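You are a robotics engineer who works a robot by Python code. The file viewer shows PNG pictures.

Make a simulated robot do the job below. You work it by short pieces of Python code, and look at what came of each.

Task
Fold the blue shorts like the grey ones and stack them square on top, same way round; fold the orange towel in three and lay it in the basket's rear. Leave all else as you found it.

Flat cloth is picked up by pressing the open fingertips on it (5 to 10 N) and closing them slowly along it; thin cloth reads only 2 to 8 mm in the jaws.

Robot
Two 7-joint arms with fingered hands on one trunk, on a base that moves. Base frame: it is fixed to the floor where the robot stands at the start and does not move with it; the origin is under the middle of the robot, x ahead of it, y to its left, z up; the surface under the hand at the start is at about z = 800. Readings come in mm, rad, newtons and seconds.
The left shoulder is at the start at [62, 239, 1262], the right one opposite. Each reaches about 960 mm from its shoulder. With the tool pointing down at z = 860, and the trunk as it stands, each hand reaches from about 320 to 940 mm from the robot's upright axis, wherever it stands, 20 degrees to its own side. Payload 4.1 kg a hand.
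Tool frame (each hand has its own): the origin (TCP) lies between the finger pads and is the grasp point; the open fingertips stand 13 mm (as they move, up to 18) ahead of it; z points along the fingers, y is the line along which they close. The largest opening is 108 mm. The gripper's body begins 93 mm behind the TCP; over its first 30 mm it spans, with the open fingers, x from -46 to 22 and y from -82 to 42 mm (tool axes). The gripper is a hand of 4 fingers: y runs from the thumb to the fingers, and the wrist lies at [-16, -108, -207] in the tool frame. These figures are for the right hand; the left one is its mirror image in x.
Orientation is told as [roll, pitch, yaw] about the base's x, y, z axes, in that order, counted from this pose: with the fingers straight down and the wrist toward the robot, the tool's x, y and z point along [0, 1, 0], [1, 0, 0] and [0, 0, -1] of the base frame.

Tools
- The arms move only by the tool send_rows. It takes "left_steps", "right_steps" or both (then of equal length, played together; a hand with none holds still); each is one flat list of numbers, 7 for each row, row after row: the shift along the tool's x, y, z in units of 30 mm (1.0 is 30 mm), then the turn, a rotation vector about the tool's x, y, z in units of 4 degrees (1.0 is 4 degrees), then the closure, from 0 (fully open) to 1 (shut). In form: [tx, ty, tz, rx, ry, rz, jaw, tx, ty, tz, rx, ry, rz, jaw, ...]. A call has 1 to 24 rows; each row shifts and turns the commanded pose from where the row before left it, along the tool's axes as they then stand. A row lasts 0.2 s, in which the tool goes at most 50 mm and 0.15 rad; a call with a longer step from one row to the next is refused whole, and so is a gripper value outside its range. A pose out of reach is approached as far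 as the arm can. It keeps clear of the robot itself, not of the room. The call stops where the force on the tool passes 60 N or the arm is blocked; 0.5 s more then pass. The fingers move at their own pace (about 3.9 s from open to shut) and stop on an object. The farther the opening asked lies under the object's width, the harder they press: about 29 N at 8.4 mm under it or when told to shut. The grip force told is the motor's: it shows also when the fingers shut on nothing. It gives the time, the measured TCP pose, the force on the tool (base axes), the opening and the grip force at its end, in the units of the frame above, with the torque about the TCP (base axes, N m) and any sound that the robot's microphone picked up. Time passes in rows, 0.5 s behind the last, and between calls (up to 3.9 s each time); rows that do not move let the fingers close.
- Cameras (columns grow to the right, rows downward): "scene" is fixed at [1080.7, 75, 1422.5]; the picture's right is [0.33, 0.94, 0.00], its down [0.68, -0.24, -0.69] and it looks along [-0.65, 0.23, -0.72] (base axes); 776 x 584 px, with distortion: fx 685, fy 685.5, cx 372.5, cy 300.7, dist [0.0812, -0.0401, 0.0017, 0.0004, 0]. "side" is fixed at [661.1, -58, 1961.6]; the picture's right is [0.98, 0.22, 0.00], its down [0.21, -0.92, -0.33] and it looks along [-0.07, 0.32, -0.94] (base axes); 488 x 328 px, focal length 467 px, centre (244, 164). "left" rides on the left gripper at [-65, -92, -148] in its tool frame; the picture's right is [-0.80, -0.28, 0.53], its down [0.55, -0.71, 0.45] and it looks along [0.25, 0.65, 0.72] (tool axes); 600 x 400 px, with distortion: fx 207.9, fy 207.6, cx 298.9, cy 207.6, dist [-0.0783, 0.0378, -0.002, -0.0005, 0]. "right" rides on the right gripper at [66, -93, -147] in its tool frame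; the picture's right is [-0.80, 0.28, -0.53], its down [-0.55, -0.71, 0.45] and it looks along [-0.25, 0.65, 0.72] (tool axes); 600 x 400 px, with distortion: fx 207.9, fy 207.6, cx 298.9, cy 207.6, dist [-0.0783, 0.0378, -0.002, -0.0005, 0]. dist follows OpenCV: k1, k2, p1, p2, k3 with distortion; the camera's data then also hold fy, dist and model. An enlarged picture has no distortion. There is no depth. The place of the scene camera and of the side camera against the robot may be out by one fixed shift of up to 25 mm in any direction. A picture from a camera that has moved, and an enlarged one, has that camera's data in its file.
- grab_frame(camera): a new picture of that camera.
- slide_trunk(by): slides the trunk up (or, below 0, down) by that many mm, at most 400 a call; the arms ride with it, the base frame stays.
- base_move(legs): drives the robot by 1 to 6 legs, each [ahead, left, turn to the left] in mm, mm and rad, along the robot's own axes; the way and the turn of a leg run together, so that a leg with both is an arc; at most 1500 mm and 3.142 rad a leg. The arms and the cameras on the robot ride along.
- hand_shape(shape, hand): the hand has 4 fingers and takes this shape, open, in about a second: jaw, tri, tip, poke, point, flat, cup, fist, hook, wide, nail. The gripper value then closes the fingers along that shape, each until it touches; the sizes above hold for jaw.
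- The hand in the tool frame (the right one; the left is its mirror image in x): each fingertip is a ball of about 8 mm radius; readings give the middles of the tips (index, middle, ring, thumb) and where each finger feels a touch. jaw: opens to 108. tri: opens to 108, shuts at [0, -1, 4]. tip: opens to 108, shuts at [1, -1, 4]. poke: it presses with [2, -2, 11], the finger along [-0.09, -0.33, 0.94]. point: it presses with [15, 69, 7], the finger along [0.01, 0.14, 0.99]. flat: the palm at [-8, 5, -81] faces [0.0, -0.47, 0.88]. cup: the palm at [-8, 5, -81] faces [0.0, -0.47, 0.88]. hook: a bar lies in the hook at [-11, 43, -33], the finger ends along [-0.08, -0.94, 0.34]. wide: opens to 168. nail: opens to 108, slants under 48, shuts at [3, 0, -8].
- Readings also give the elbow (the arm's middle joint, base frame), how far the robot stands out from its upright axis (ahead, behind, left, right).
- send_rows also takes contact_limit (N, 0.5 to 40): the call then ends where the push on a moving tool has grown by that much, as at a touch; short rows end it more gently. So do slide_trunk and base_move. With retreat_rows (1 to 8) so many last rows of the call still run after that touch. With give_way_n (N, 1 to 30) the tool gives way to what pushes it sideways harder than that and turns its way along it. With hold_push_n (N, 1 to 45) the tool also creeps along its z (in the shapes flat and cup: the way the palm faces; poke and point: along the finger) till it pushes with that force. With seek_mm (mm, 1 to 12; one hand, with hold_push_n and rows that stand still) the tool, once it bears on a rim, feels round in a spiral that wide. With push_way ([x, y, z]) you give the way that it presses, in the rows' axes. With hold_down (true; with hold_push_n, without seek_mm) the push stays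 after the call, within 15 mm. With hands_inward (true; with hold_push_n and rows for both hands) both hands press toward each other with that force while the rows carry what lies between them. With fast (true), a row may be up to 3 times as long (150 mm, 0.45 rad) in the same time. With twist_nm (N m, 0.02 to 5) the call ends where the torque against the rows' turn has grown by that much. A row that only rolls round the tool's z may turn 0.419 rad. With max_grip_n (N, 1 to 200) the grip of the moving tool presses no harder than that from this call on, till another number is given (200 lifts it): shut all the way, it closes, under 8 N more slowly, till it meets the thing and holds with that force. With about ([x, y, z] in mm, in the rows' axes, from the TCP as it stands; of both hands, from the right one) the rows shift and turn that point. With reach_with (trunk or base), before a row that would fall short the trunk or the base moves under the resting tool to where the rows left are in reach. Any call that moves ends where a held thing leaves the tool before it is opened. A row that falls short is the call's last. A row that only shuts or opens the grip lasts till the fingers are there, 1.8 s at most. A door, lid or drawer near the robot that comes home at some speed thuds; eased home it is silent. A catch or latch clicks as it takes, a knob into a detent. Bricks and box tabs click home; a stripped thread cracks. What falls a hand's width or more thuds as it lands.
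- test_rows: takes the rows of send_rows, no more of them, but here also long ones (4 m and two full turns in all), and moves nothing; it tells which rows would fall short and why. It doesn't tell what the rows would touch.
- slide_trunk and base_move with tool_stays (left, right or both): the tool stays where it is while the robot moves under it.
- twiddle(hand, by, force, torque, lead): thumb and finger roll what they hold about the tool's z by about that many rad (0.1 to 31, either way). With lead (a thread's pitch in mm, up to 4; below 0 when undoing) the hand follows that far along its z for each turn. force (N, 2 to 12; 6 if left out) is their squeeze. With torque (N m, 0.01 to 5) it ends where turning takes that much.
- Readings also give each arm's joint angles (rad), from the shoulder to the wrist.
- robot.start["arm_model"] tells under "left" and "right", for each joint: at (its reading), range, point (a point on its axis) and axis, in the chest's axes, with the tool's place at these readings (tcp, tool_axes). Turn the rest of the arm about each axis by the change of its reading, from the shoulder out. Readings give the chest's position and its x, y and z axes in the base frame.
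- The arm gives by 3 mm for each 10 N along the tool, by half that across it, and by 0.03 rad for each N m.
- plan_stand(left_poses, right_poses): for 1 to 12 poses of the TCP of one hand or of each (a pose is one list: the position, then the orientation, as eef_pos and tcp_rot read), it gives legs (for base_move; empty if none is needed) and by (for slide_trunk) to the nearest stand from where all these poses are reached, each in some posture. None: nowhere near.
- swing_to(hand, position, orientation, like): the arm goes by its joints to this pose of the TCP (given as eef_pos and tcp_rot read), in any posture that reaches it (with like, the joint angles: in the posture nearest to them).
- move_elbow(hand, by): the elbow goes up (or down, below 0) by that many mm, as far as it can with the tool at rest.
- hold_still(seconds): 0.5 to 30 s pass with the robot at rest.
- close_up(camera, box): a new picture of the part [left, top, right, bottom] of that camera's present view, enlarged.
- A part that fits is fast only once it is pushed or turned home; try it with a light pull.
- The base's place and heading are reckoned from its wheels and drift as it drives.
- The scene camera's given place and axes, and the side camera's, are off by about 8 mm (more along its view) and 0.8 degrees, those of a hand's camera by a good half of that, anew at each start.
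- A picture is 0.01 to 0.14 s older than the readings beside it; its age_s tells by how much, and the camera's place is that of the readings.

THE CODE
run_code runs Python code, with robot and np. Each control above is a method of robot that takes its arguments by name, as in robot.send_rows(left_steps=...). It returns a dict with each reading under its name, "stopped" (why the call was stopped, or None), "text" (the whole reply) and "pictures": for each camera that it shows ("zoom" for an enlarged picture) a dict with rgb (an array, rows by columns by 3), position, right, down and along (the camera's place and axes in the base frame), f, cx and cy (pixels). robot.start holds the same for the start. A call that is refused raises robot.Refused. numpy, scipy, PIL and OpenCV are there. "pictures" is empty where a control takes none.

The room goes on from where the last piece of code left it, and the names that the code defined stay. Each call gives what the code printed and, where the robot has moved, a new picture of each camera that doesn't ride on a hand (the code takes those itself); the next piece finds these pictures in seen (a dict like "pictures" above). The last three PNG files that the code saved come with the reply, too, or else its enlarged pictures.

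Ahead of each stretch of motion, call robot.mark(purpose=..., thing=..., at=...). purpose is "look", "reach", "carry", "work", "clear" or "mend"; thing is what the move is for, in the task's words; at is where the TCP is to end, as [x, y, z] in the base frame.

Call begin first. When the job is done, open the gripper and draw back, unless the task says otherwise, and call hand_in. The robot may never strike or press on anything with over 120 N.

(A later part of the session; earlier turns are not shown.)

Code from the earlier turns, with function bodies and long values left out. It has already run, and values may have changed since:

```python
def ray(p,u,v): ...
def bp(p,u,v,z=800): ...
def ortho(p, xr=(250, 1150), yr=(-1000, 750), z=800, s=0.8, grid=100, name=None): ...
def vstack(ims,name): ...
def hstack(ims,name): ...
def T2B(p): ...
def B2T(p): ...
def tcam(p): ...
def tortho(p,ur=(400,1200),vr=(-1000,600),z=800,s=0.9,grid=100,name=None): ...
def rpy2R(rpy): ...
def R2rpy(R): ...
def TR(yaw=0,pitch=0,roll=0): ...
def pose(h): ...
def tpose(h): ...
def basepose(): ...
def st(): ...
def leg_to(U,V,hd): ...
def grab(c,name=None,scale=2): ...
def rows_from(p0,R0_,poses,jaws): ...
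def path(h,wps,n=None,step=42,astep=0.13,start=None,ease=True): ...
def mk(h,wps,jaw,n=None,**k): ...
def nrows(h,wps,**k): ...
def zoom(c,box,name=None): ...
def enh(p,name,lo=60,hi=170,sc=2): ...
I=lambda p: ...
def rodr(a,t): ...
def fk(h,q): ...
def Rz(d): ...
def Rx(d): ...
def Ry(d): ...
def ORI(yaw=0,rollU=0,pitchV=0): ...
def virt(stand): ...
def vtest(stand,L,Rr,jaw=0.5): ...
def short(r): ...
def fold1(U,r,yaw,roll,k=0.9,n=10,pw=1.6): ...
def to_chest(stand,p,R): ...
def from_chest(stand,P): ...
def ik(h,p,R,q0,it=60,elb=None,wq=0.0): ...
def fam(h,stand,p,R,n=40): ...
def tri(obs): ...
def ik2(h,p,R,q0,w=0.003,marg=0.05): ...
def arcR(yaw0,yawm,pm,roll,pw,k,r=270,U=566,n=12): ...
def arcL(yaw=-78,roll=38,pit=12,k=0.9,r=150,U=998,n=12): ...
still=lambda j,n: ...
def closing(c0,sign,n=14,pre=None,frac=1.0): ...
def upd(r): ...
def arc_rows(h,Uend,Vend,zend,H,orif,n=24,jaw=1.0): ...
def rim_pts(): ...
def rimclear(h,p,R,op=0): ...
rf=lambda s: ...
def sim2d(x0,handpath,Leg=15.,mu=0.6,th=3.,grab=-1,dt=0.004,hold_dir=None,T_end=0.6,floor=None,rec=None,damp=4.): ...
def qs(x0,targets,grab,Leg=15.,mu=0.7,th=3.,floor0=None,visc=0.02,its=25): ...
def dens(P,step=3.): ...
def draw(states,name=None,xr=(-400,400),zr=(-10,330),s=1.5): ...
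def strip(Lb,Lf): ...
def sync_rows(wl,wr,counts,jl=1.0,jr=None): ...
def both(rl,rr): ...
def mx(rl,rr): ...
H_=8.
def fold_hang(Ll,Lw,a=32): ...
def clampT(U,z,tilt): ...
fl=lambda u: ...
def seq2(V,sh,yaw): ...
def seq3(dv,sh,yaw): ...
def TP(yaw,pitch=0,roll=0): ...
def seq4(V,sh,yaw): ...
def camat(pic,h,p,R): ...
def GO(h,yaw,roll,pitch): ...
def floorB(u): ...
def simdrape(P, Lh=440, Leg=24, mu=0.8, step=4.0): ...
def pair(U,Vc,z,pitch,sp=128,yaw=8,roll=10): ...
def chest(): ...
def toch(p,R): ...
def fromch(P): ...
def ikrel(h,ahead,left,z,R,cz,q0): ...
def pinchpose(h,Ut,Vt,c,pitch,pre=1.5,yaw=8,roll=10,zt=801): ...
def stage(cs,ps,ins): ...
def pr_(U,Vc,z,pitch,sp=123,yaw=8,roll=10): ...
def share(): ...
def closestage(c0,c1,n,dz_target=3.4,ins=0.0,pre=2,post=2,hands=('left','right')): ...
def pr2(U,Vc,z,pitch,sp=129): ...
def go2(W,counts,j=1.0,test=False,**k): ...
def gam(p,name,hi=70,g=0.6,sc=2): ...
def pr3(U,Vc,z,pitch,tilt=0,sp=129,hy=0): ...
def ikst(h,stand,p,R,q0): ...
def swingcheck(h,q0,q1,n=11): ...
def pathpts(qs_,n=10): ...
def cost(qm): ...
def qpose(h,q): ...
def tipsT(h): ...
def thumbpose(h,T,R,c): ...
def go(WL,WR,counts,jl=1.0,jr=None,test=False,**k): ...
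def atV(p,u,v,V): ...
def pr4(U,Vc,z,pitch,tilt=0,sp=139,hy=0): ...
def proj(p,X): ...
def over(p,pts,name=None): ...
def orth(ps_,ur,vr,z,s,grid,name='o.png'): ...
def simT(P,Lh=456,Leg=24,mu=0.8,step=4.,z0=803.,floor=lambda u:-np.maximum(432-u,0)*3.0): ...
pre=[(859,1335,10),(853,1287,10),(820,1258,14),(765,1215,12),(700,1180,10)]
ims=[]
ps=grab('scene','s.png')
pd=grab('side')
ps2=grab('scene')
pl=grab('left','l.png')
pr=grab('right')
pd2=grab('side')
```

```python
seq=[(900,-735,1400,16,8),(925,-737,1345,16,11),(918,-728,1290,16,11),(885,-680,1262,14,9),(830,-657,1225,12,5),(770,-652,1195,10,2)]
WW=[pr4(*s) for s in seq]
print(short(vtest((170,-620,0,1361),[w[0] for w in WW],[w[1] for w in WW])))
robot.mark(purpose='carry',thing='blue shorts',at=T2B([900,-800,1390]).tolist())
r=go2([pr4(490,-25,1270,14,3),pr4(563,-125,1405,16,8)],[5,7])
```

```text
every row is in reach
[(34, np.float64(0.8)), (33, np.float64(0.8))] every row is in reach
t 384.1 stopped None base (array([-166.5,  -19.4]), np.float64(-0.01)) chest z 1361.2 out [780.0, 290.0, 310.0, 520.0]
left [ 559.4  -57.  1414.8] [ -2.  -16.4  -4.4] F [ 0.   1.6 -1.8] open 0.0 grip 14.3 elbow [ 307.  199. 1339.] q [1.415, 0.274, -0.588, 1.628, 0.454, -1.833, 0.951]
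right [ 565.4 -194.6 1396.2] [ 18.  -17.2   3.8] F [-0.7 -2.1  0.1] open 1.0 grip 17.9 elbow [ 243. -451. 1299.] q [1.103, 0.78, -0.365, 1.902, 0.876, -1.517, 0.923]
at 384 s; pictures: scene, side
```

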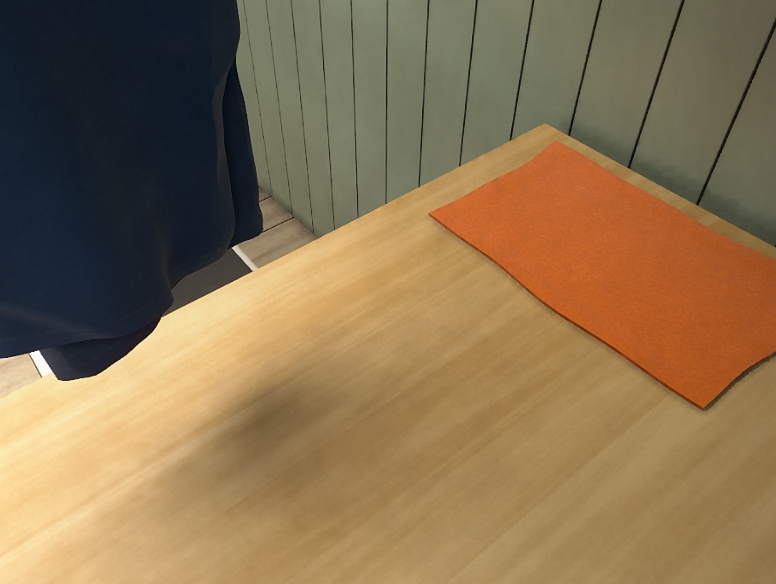

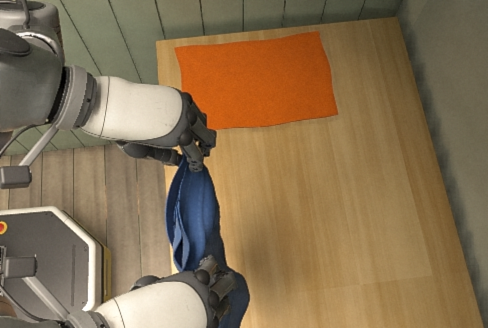

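```python
pl=grab('left'); pr=grab('right'); hstack([I(pl),I(pr)],'h0.png')
r=upd(robot.base_move(legs=[leg_to(170,-620,0)])); st()
r=upd(robot.hold_still(seconds=0.5))
pl=grab('left','l.png'); pr=grab('right','r.png')
```

```text
t 392.2 stopped None base (array([ 157.2, -610. ]), np.float64(0.05)) chest z 1361.2 out [780.0, 290.0, 310.0, 520.0]
left [ 882.1 -651.  1414.6] [ -1.9 -16.3  -4.3] F [-1.1  0.2 -0.8] open 0.0 grip 14.6 elbow [ 628. -395. 1340.] q [1.415, 0.274, -0.588, 1.627, 0.456, -1.833, 0.949]
right [ 888.  -788.7 1395.7] [ 18.  -17.2   3.9] F [-0.1 -0.8 -0.6] open 0.3 grip 17.9 elbow [  567. -1046.  1298.] q [1.101, 0.78, -0.365, 1.902, 0.874, -1.515, 0.923]
at 394 s; pictures: scene, side, h0.png, l.png, r.png
```

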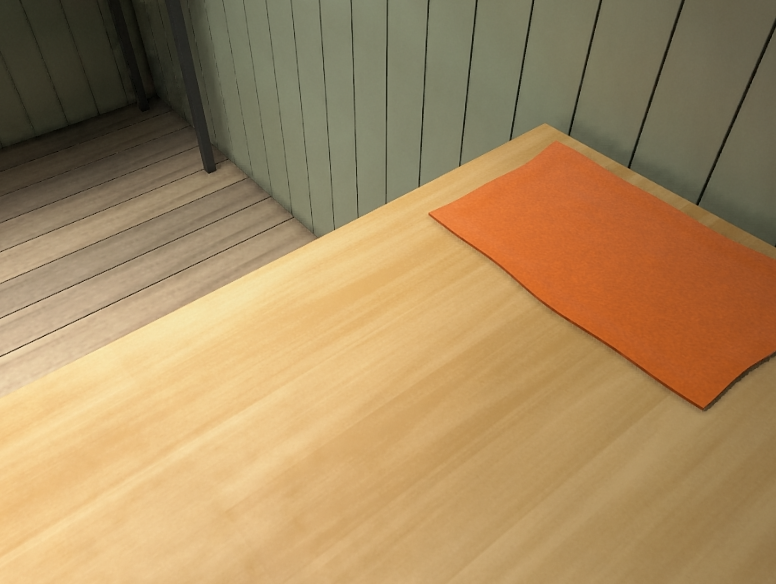

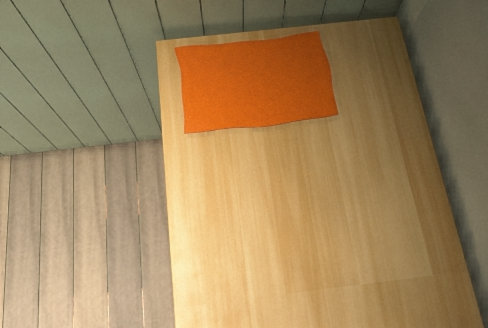

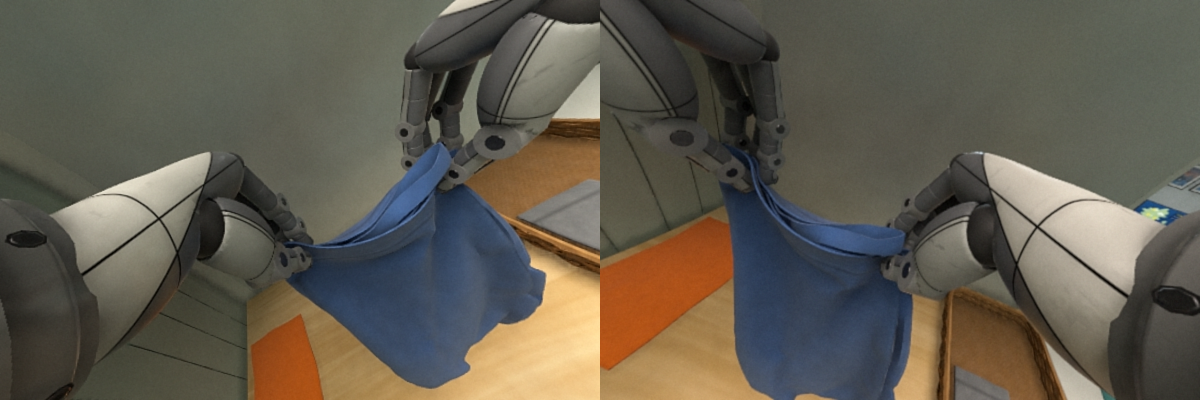

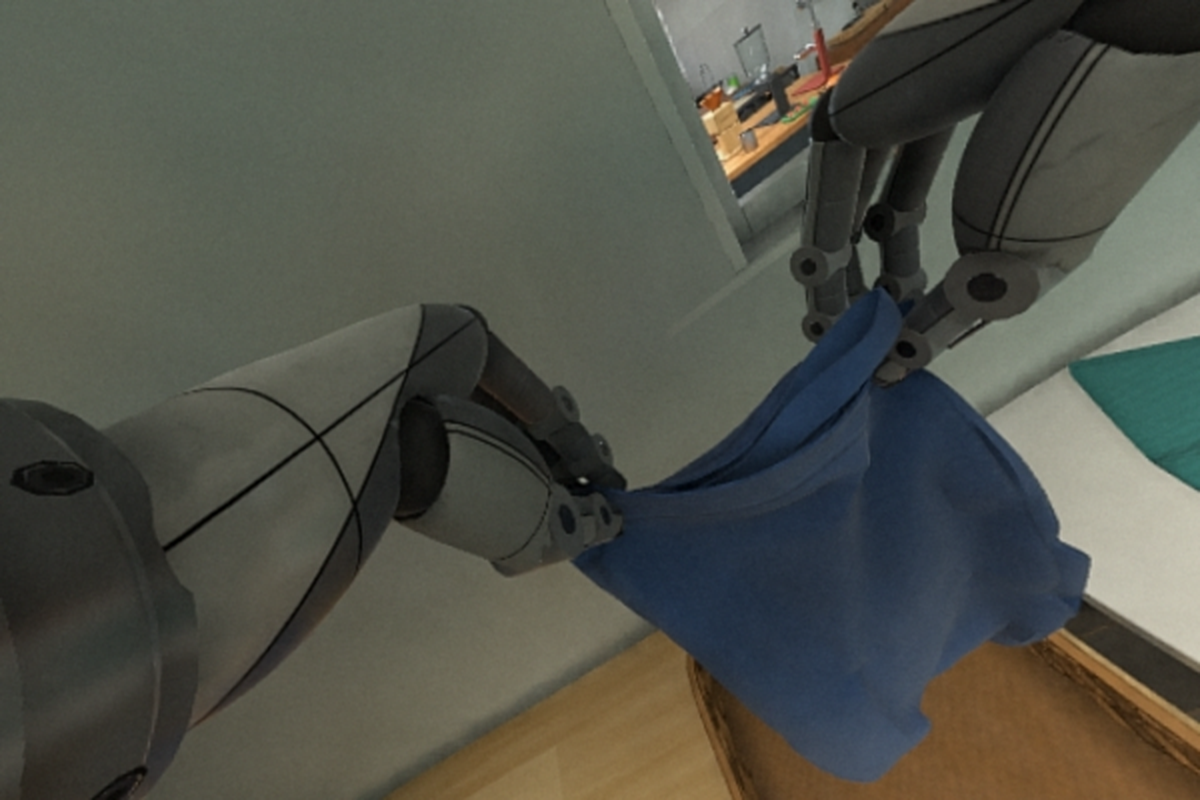

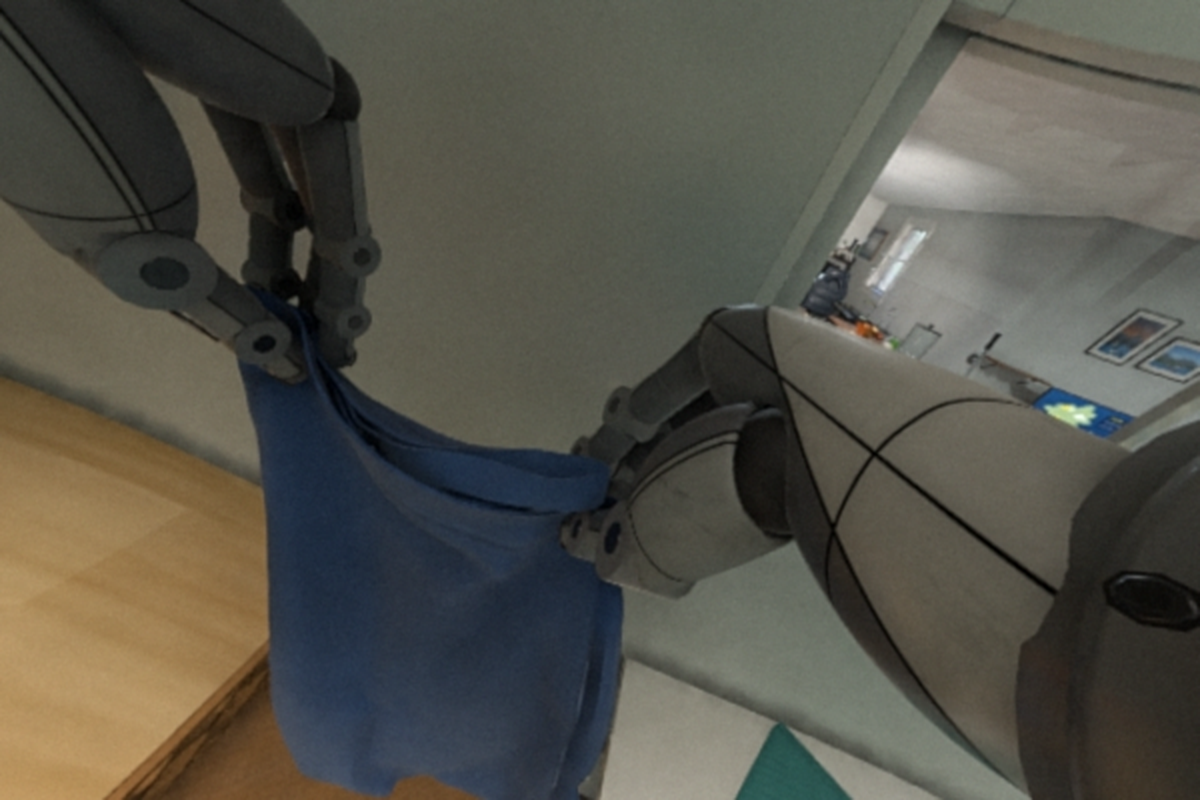

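```python
orth([pl,pr],(750,1200),(-1050,-420),868,1.2,50)
ids=[]
for nm in ['P2','Z1','Z3']:
    ids.append(tortho(globals()[nm],(450,1100),(-1000,-450),815,0.9,50))
hstack(ids,'h.png')
```

```text
at 394 s; pictures: o.png, h.png
```

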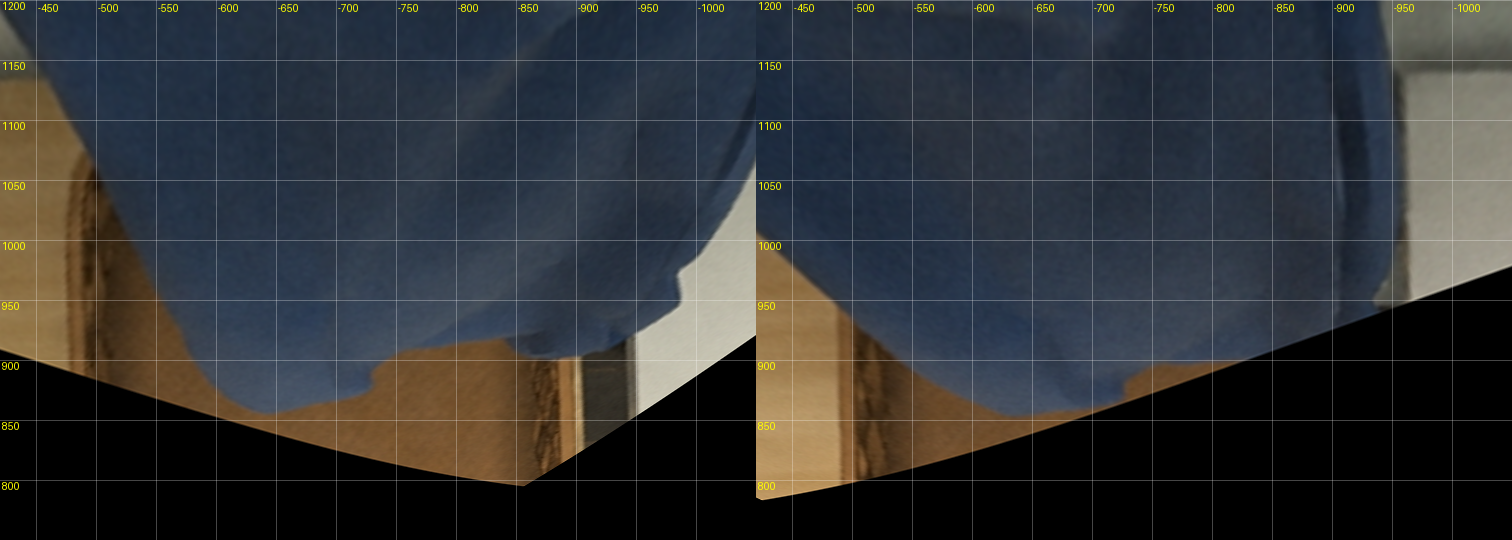

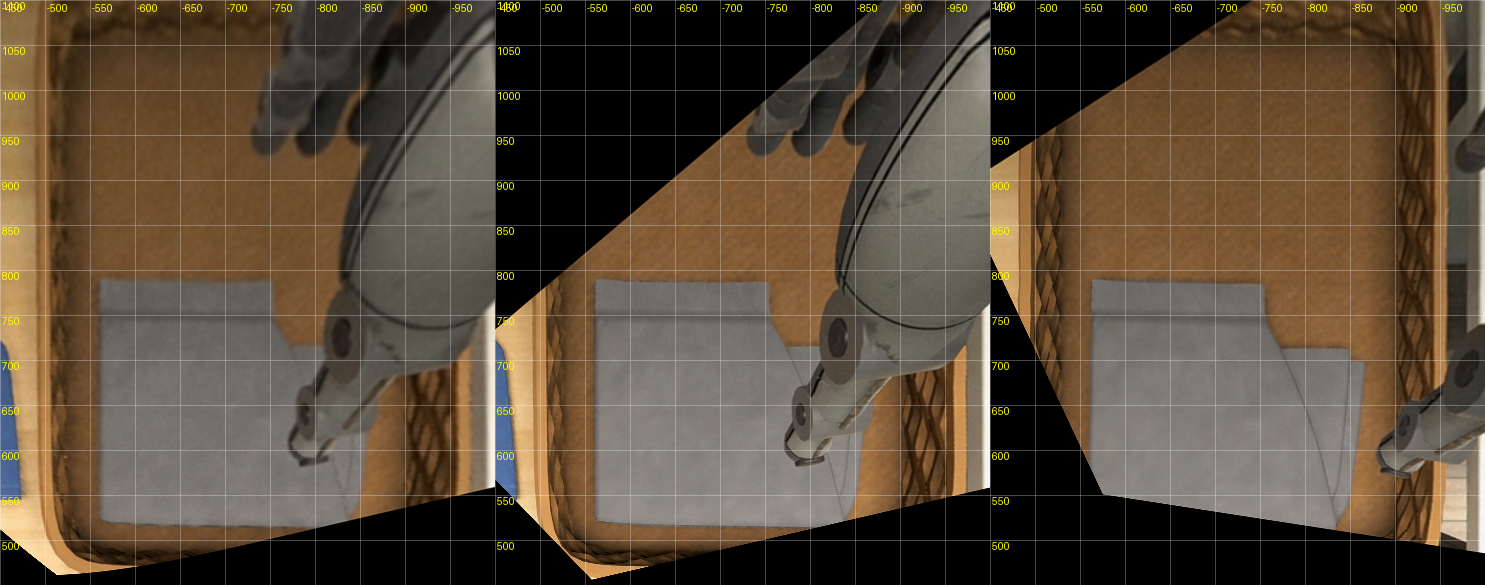

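```python
robot.mark(purpose='work',thing='blue shorts',at=T2B([750,-700,1190]).tolist())
W=[pr4(*s) for s in [(912,-708,1345,16,11),(906,-702,1292,16,11),(873,-656,1263,14,9),(818,-635,1222,12,5),(750,-630,1188,10,2)]]
r=go2(W,[4,3,5,4,4])
pl=grab('left','l.png'); pr=grab('right','r.png')
orth([pl,pr],(600,1100),(-1000,-420),812,1.25,50)
```

```text
[(20, np.float64(1.1)), (20, np.float64(1.1))] every row is in reach
t 398.6 stopped None base (array([ 157.2, -609.9]), np.float64(0.05)) chest z 1361.2 out [640.0, 290.0, 410.0, 490.0]
left [ 750.2 -559.3 1189.4] [ -8.5 -10.6  -4. ] F [ 0.1  1.2 -0.1] open 0.0 grip 14.3 elbow [ 524. -279. 1128.] q [0.77, 0.403, -0.654, 2.269, 0.304, -1.861, 1.065]
right [ 751.  -699.2 1185.4] [ 12.2 -11.    4. ] F [-0.3 -1.3 -1.5] open 0.1 grip 18.1 elbow [  510. -1019.  1152.] q [0.747, 0.611, -0.668, 2.33, 0.435, -1.695, 1.183]
at 400 s; pictures: scene, side, l.png, r.png, o.png
```

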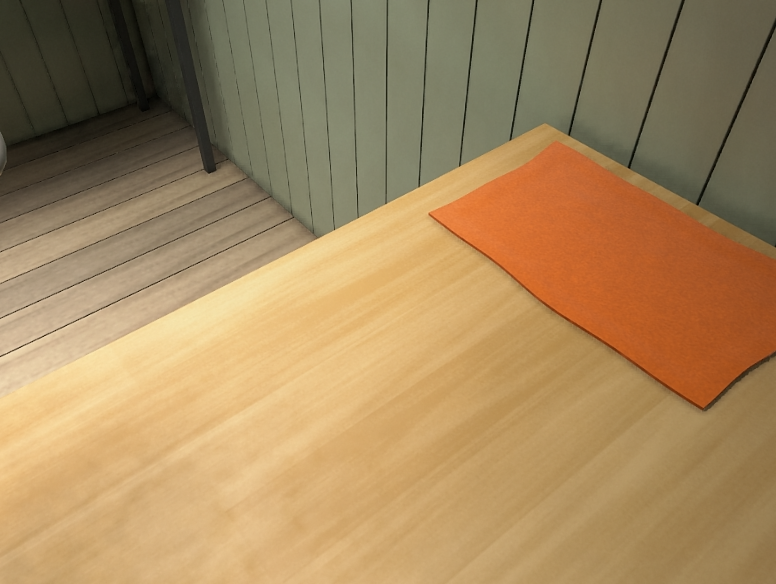

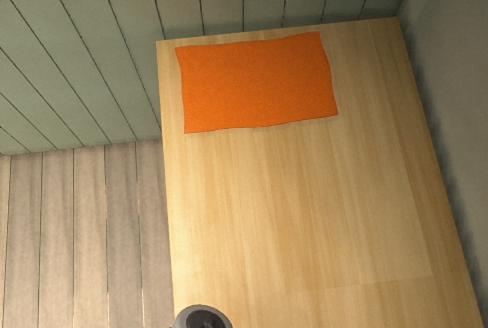

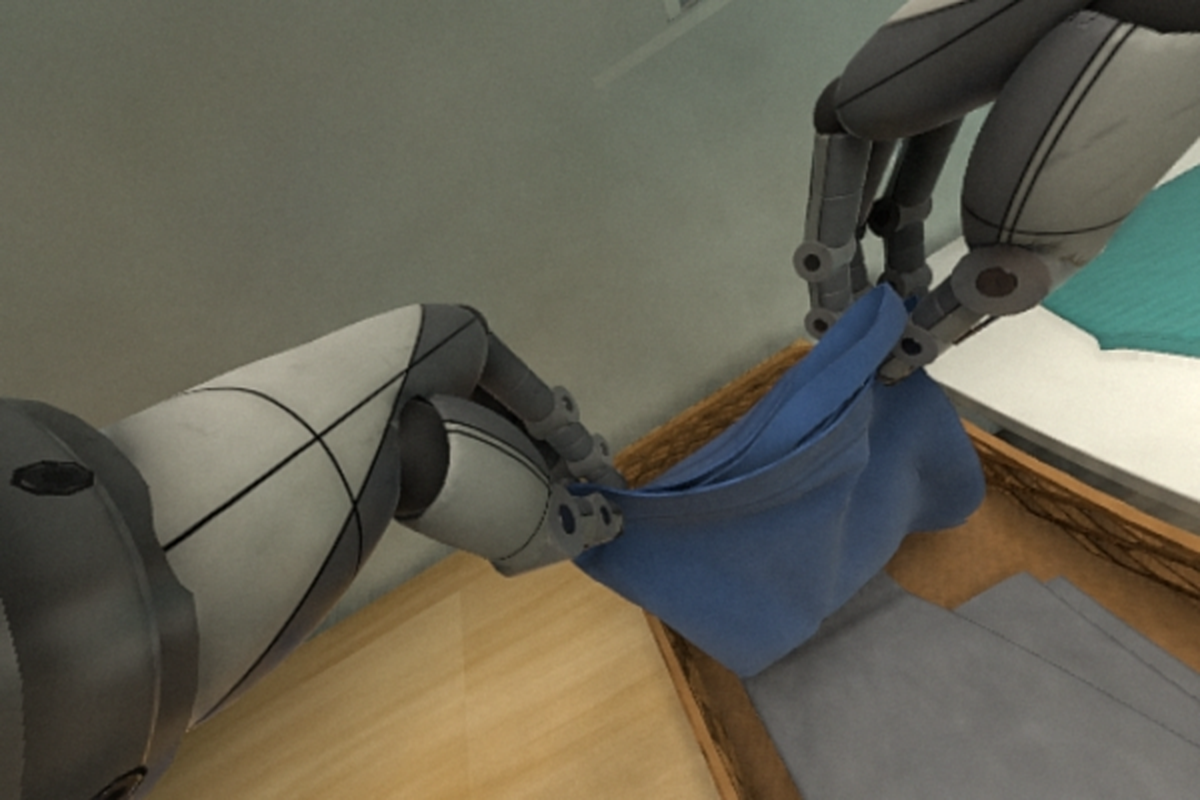

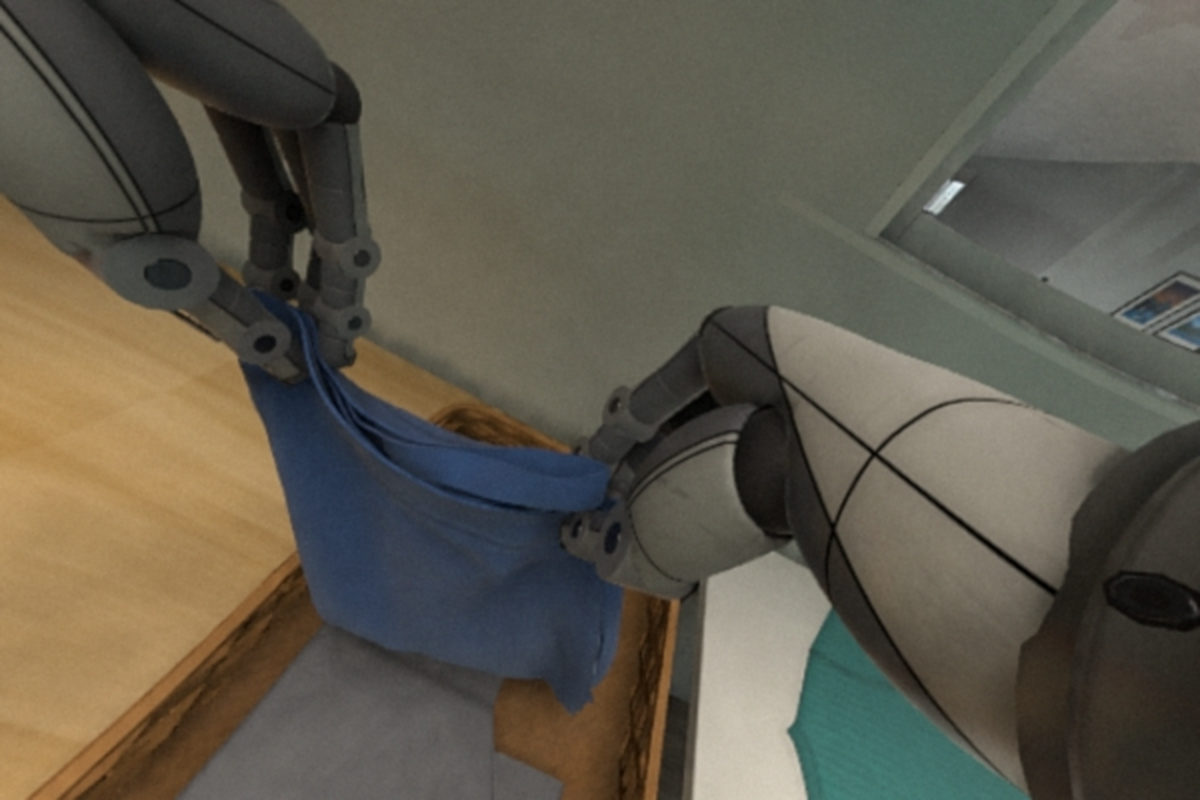

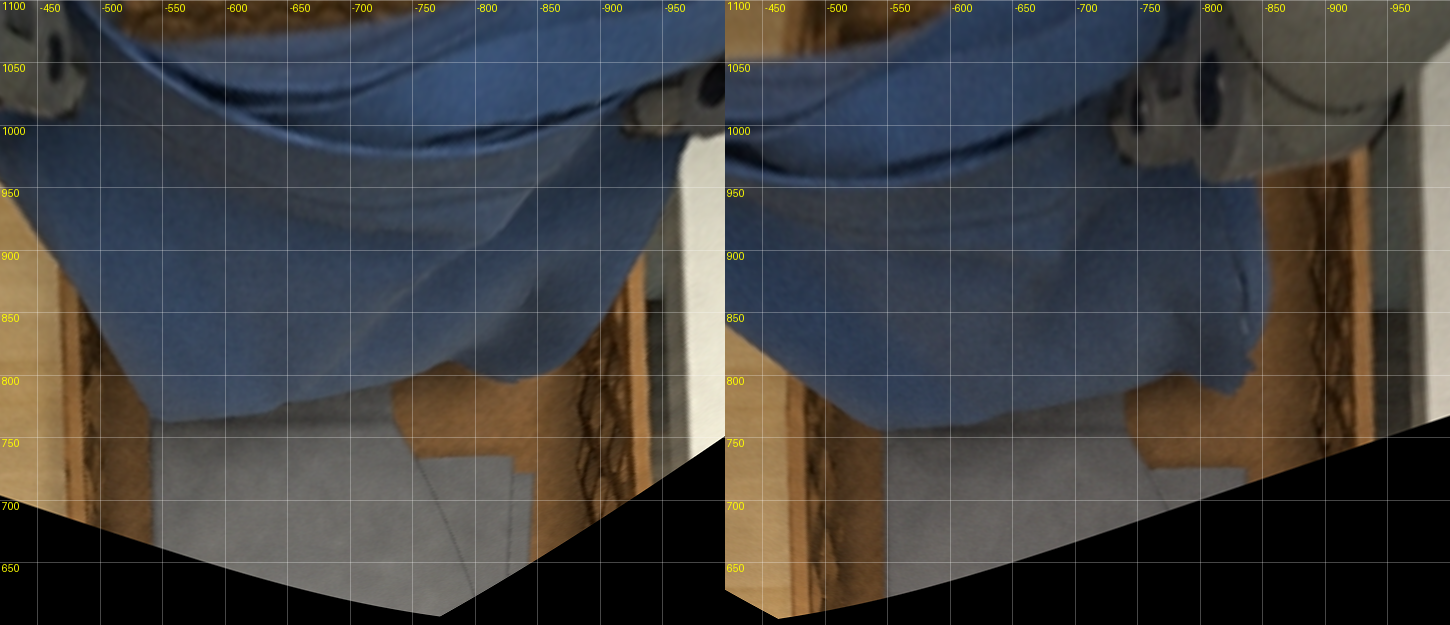

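```python
robot.mark(purpose='work',thing='blue shorts',at=T2B([625,-703,1150]).tolist())
r=upd(robot.base_move(legs=[leg_to(40,-632,0)],tool_stays='both')); st()
r=go2([pr4(622,-634,1150,4,0)],[7])
pl=grab('left','l.png'); pr=grab('right','r.png')
orth([pl,pr],(420,900),(-1000,-420),815,1.25,50)
```

```text
t 403.3 stopped None base (array([  35.1, -635.4]), np.float64(0.4)) chest z 1361.4 out [760.0, 290.0, 420.0, 440.0]
left [ 747.7 -557.4 1189.8] [ -8.5 -10.6  -3.9] F [ 0.2 -1.5 -1.3] open 0.0 grip 14.9 elbow [ 430. -294. 1163.] q [0.866, 0.443, -0.578, 1.916, 0.403, -1.593, 0.929]
right [ 748.9 -697.  1186.1] [ 12.2 -10.9   4.1] F [-0.3 -0.3  0.2] open 0.1 grip 17.5 elbow [ 434. -999. 1182.] q [0.892, 0.529, -0.667, 1.929, 0.473, -1.485, 1.058]
[(19, np.float64(0.9)), (19, np.float64(0.9))] every row is in reach
t 405.4 stopped None base (array([  35.1, -635.4]), np.float64(0.4)) chest z 1361.4 out [640.0, 290.0, 420.0, 470.0]
left [ 622.3 -564.2 1149.5] [-10.8  -4.7  -3.8] F [-0.9 -0.  -1.2] open 0.0 grip 15.4 elbow [ 380. -287. 1106.] q [0.679, 0.419, -0.613, 2.262, 0.372, -1.827, 1.049]
right [ 622.5 -702.8 1148.9] [10.8 -5.1  3.8] F [-0.7 -1.9 -0.8] open 0.1 grip 17.7 elbow [  393. -1020.  1139.] q [0.738, 0.553, -0.717, 2.283, 0.443, -1.747, 1.197]
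at 406 s; pictures: scene, side, l.png, r.png, o.png
```

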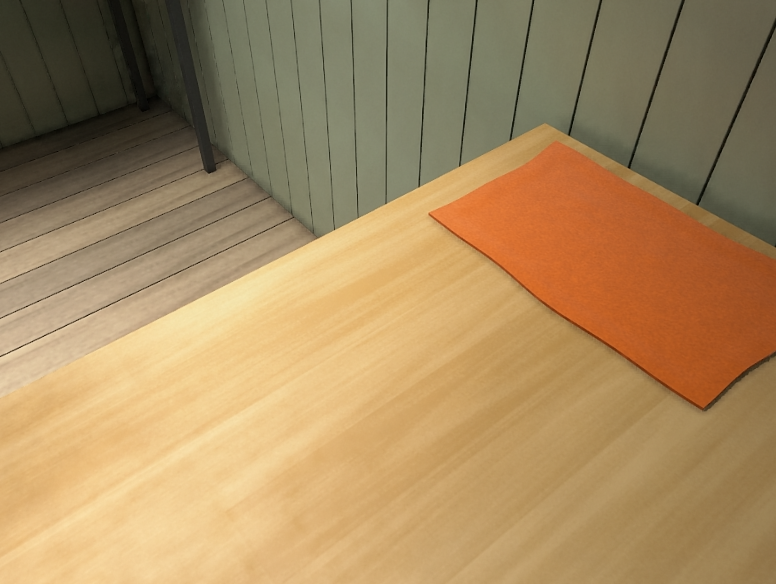

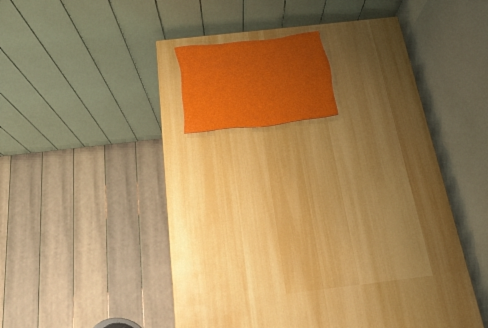

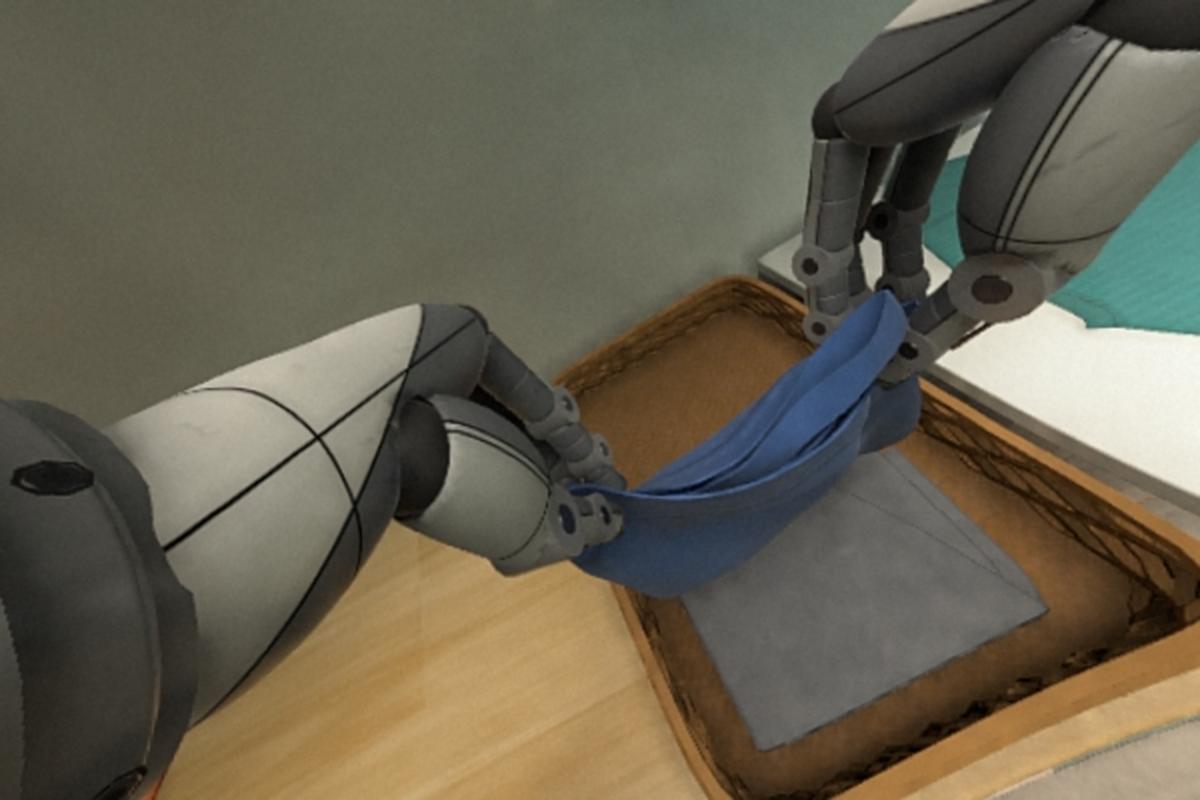

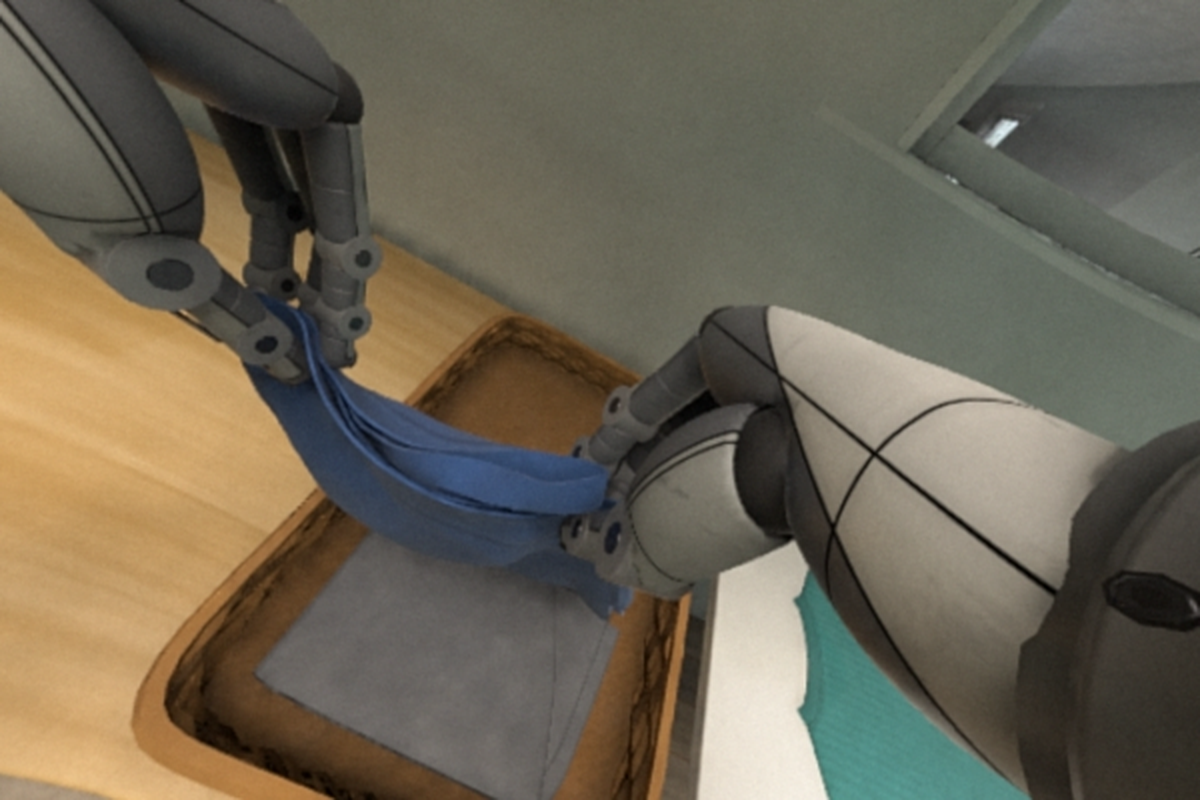

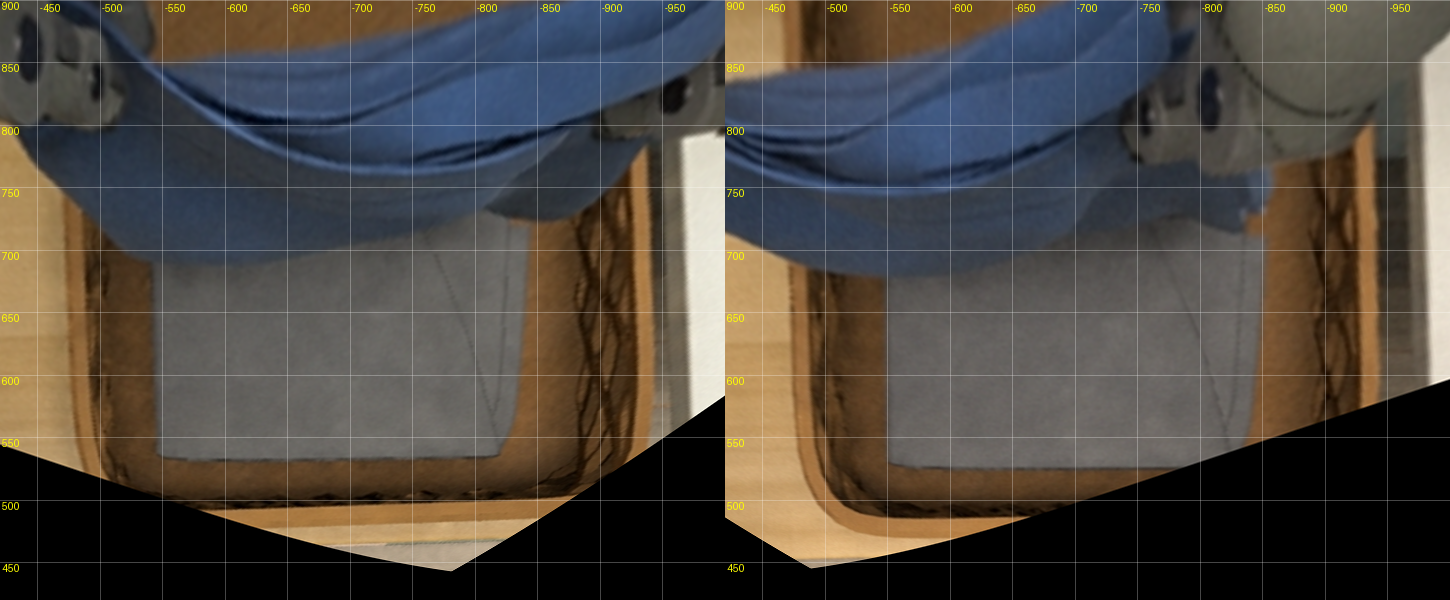

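```python
r=go2([pr4(570,-635,1152,-22,0)],[8])
pl=grab('left','l.png'); pr=grab('right','r.png')
orth([pl,pr],(450,950),(-1000,-420),818,1.25,50)
```

```text
[(7, np.float64(3.2)), (7, np.float64(3.3))] every row is in reach
t 408.9 stopped None base (array([  35.1, -635.4]), np.float64(0.4)) chest z 1361.2 out [610.0, 290.0, 440.0, 490.0]
left [ 569.6 -565.7 1152.6] [-12.5  21.1  -4.3] F [ 1.1  0.2 -2.1] open 0.0 grip 14.9 elbow [ 419. -267. 1162.] q [0.829, 0.508, -0.562, 2.22, 0.99, -2.018, 1.337]
right [ 569.4 -705.2 1152.1] [12.4 21.2  4.3] F [-1.9 -0.6  0.5] open 0.1 grip 17.7 elbow [  428. -1045.  1210.] q [0.911, 0.67, -0.695, 2.239, 1.096, -1.848, 1.436]
at 409 s; pictures: scene, side, l.png, r.png, o.png
```

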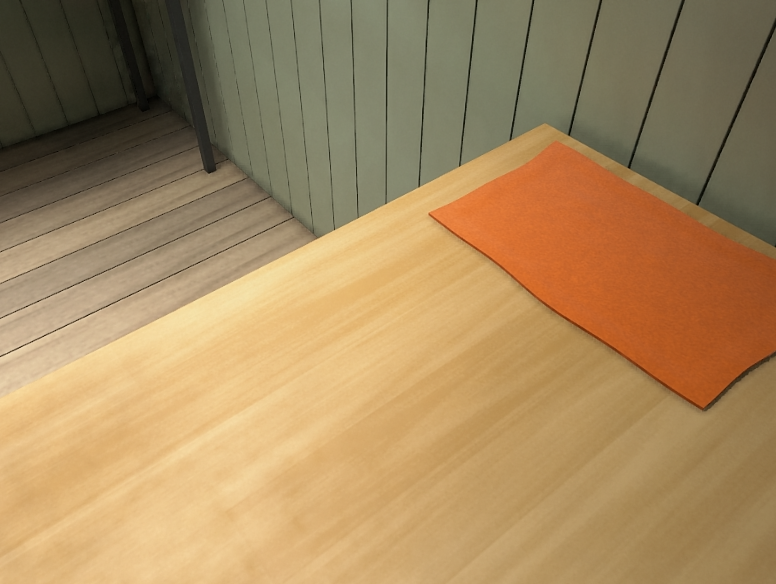

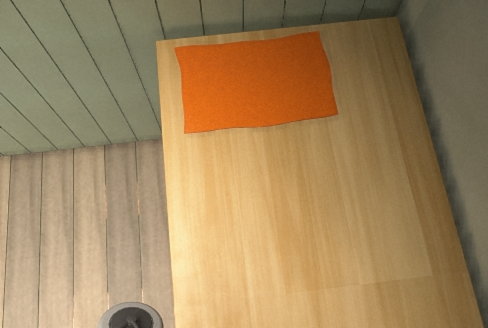

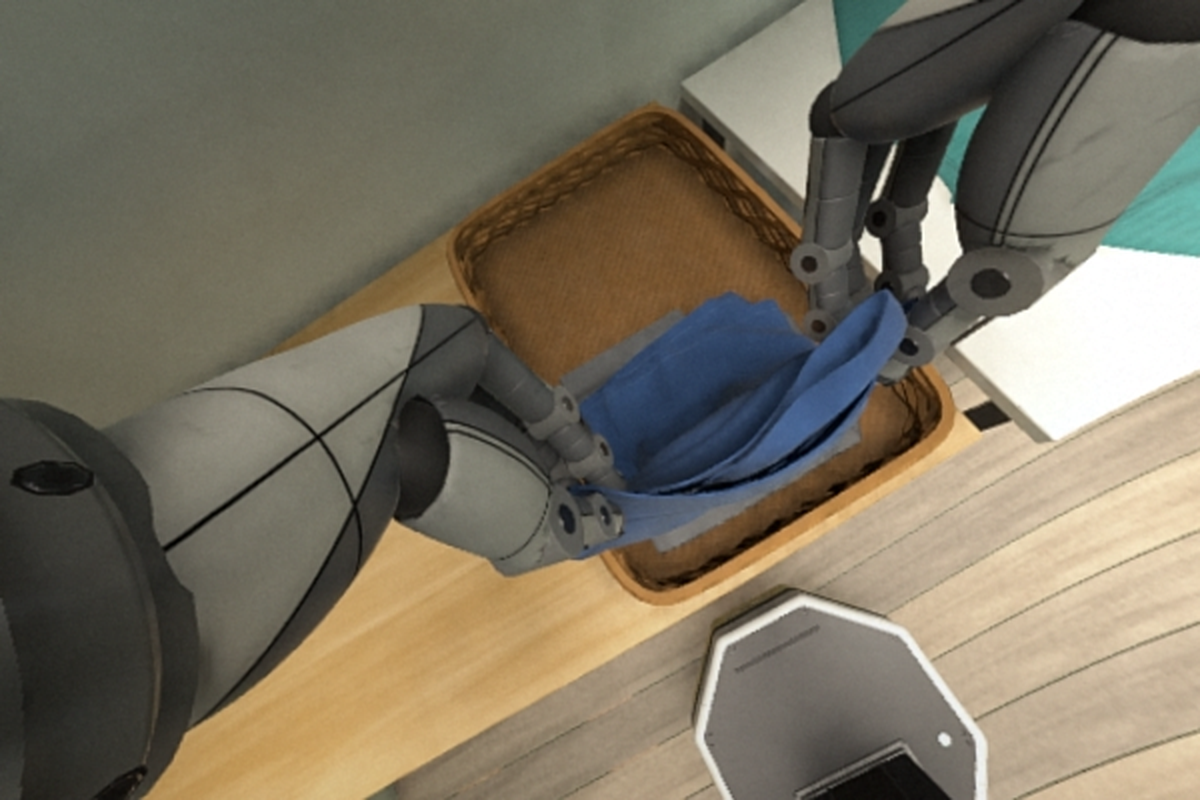

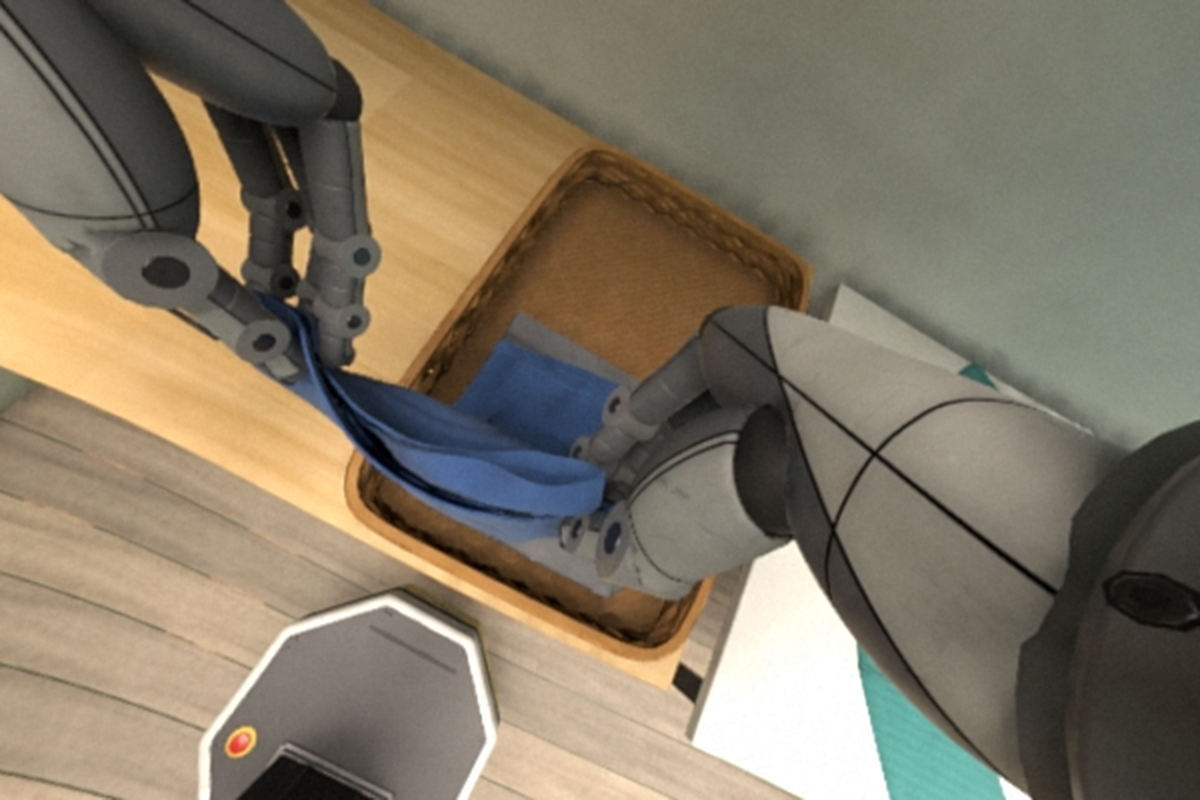

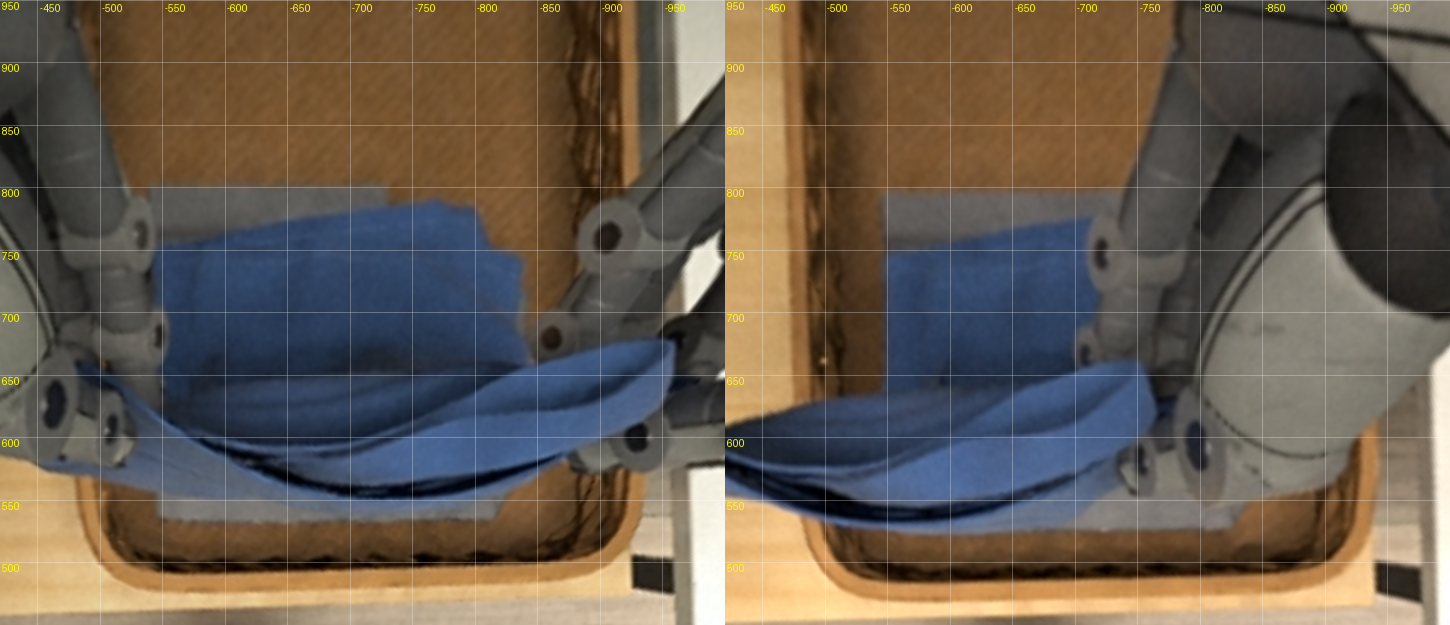

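```python
fl=lambda u:np.where(u>805,-10.,0.)
preB=[(912,1345,16),(906,1292,16),(873,1263,14),(818,1222,12),(750,1188,10),(622,1150,4),(570,1152,-22)]
for Lh in (440,456):
  for mu in (0.15,0.3,0.5):
    o=simT(preB,Lh=Lh,mu=mu,z0=819,floor=fl); print(Lh,mu,'hem',o[-1][0].round())
```

```text
440 0.15 hem [758.  -0.]
440 0.3 hem [782.  -0.]
440 0.5 hem [803.  -1.]
456 0.15 hem [778.  -0.]
456 0.3 hem [804.  -1.]
456 0.5 hem [825. -10.]
at 409 s; pictures: none, as the robot has not moved
```

```python
fold=[(535,1152,-18),(520,1095,-16),(545,1050,-18),(620,985,-24),(700,912,-30),(755,862,-32),(778,845,-32)]
ims=[]
for Lh,mu in ((440,0.15),(448,0.4)):
    o=simT(preB+fold,Lh=Lh,mu=mu,z0=819,floor=fl); k=len(dens(preB,4.))
    print(Lh,mu,'hem',o[k-1][0].round(),o[-1][0].round(),'apex',o[-1][:,0].min().round(),'min U',min(x[x[:,1]<55][:,0].min() for x in o[k:]).round()); ims.append(draw(o[k::10]+[o[-1]],xr=(450,900),zr=(-20,350),s=1.5))
hstack(ims,'h.png')
W=[pr4(u,-638,z,p) for u,z,p in fold]
go2(W,[3,3,3,4,4,3,2],test=True)
```

```text
440 0.15 hem [758.  -0.] [725.  -0.] apex 541.0 min U 498.0
448 0.4 hem [805.  -1.] [769.  -0.] apex 557.0 min U 519.0
[(28, np.float64(1.5)), (28, np.float64(1.5))] left hand would fall short: row 22 (row 22: the arm is stretched; short by 11.0 mm and 0.0 rad; the last pose is in reach with the trunk moved by -50.0 mm; ) | right hand would fall short: row 22 (row 22: the arm is stretched; short by 10.0 mm and 0.0 rad; the last pose is in reach with the trunk moved by -50.0 mm; )
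at 409 s; pictures: scene, side, h.png
```

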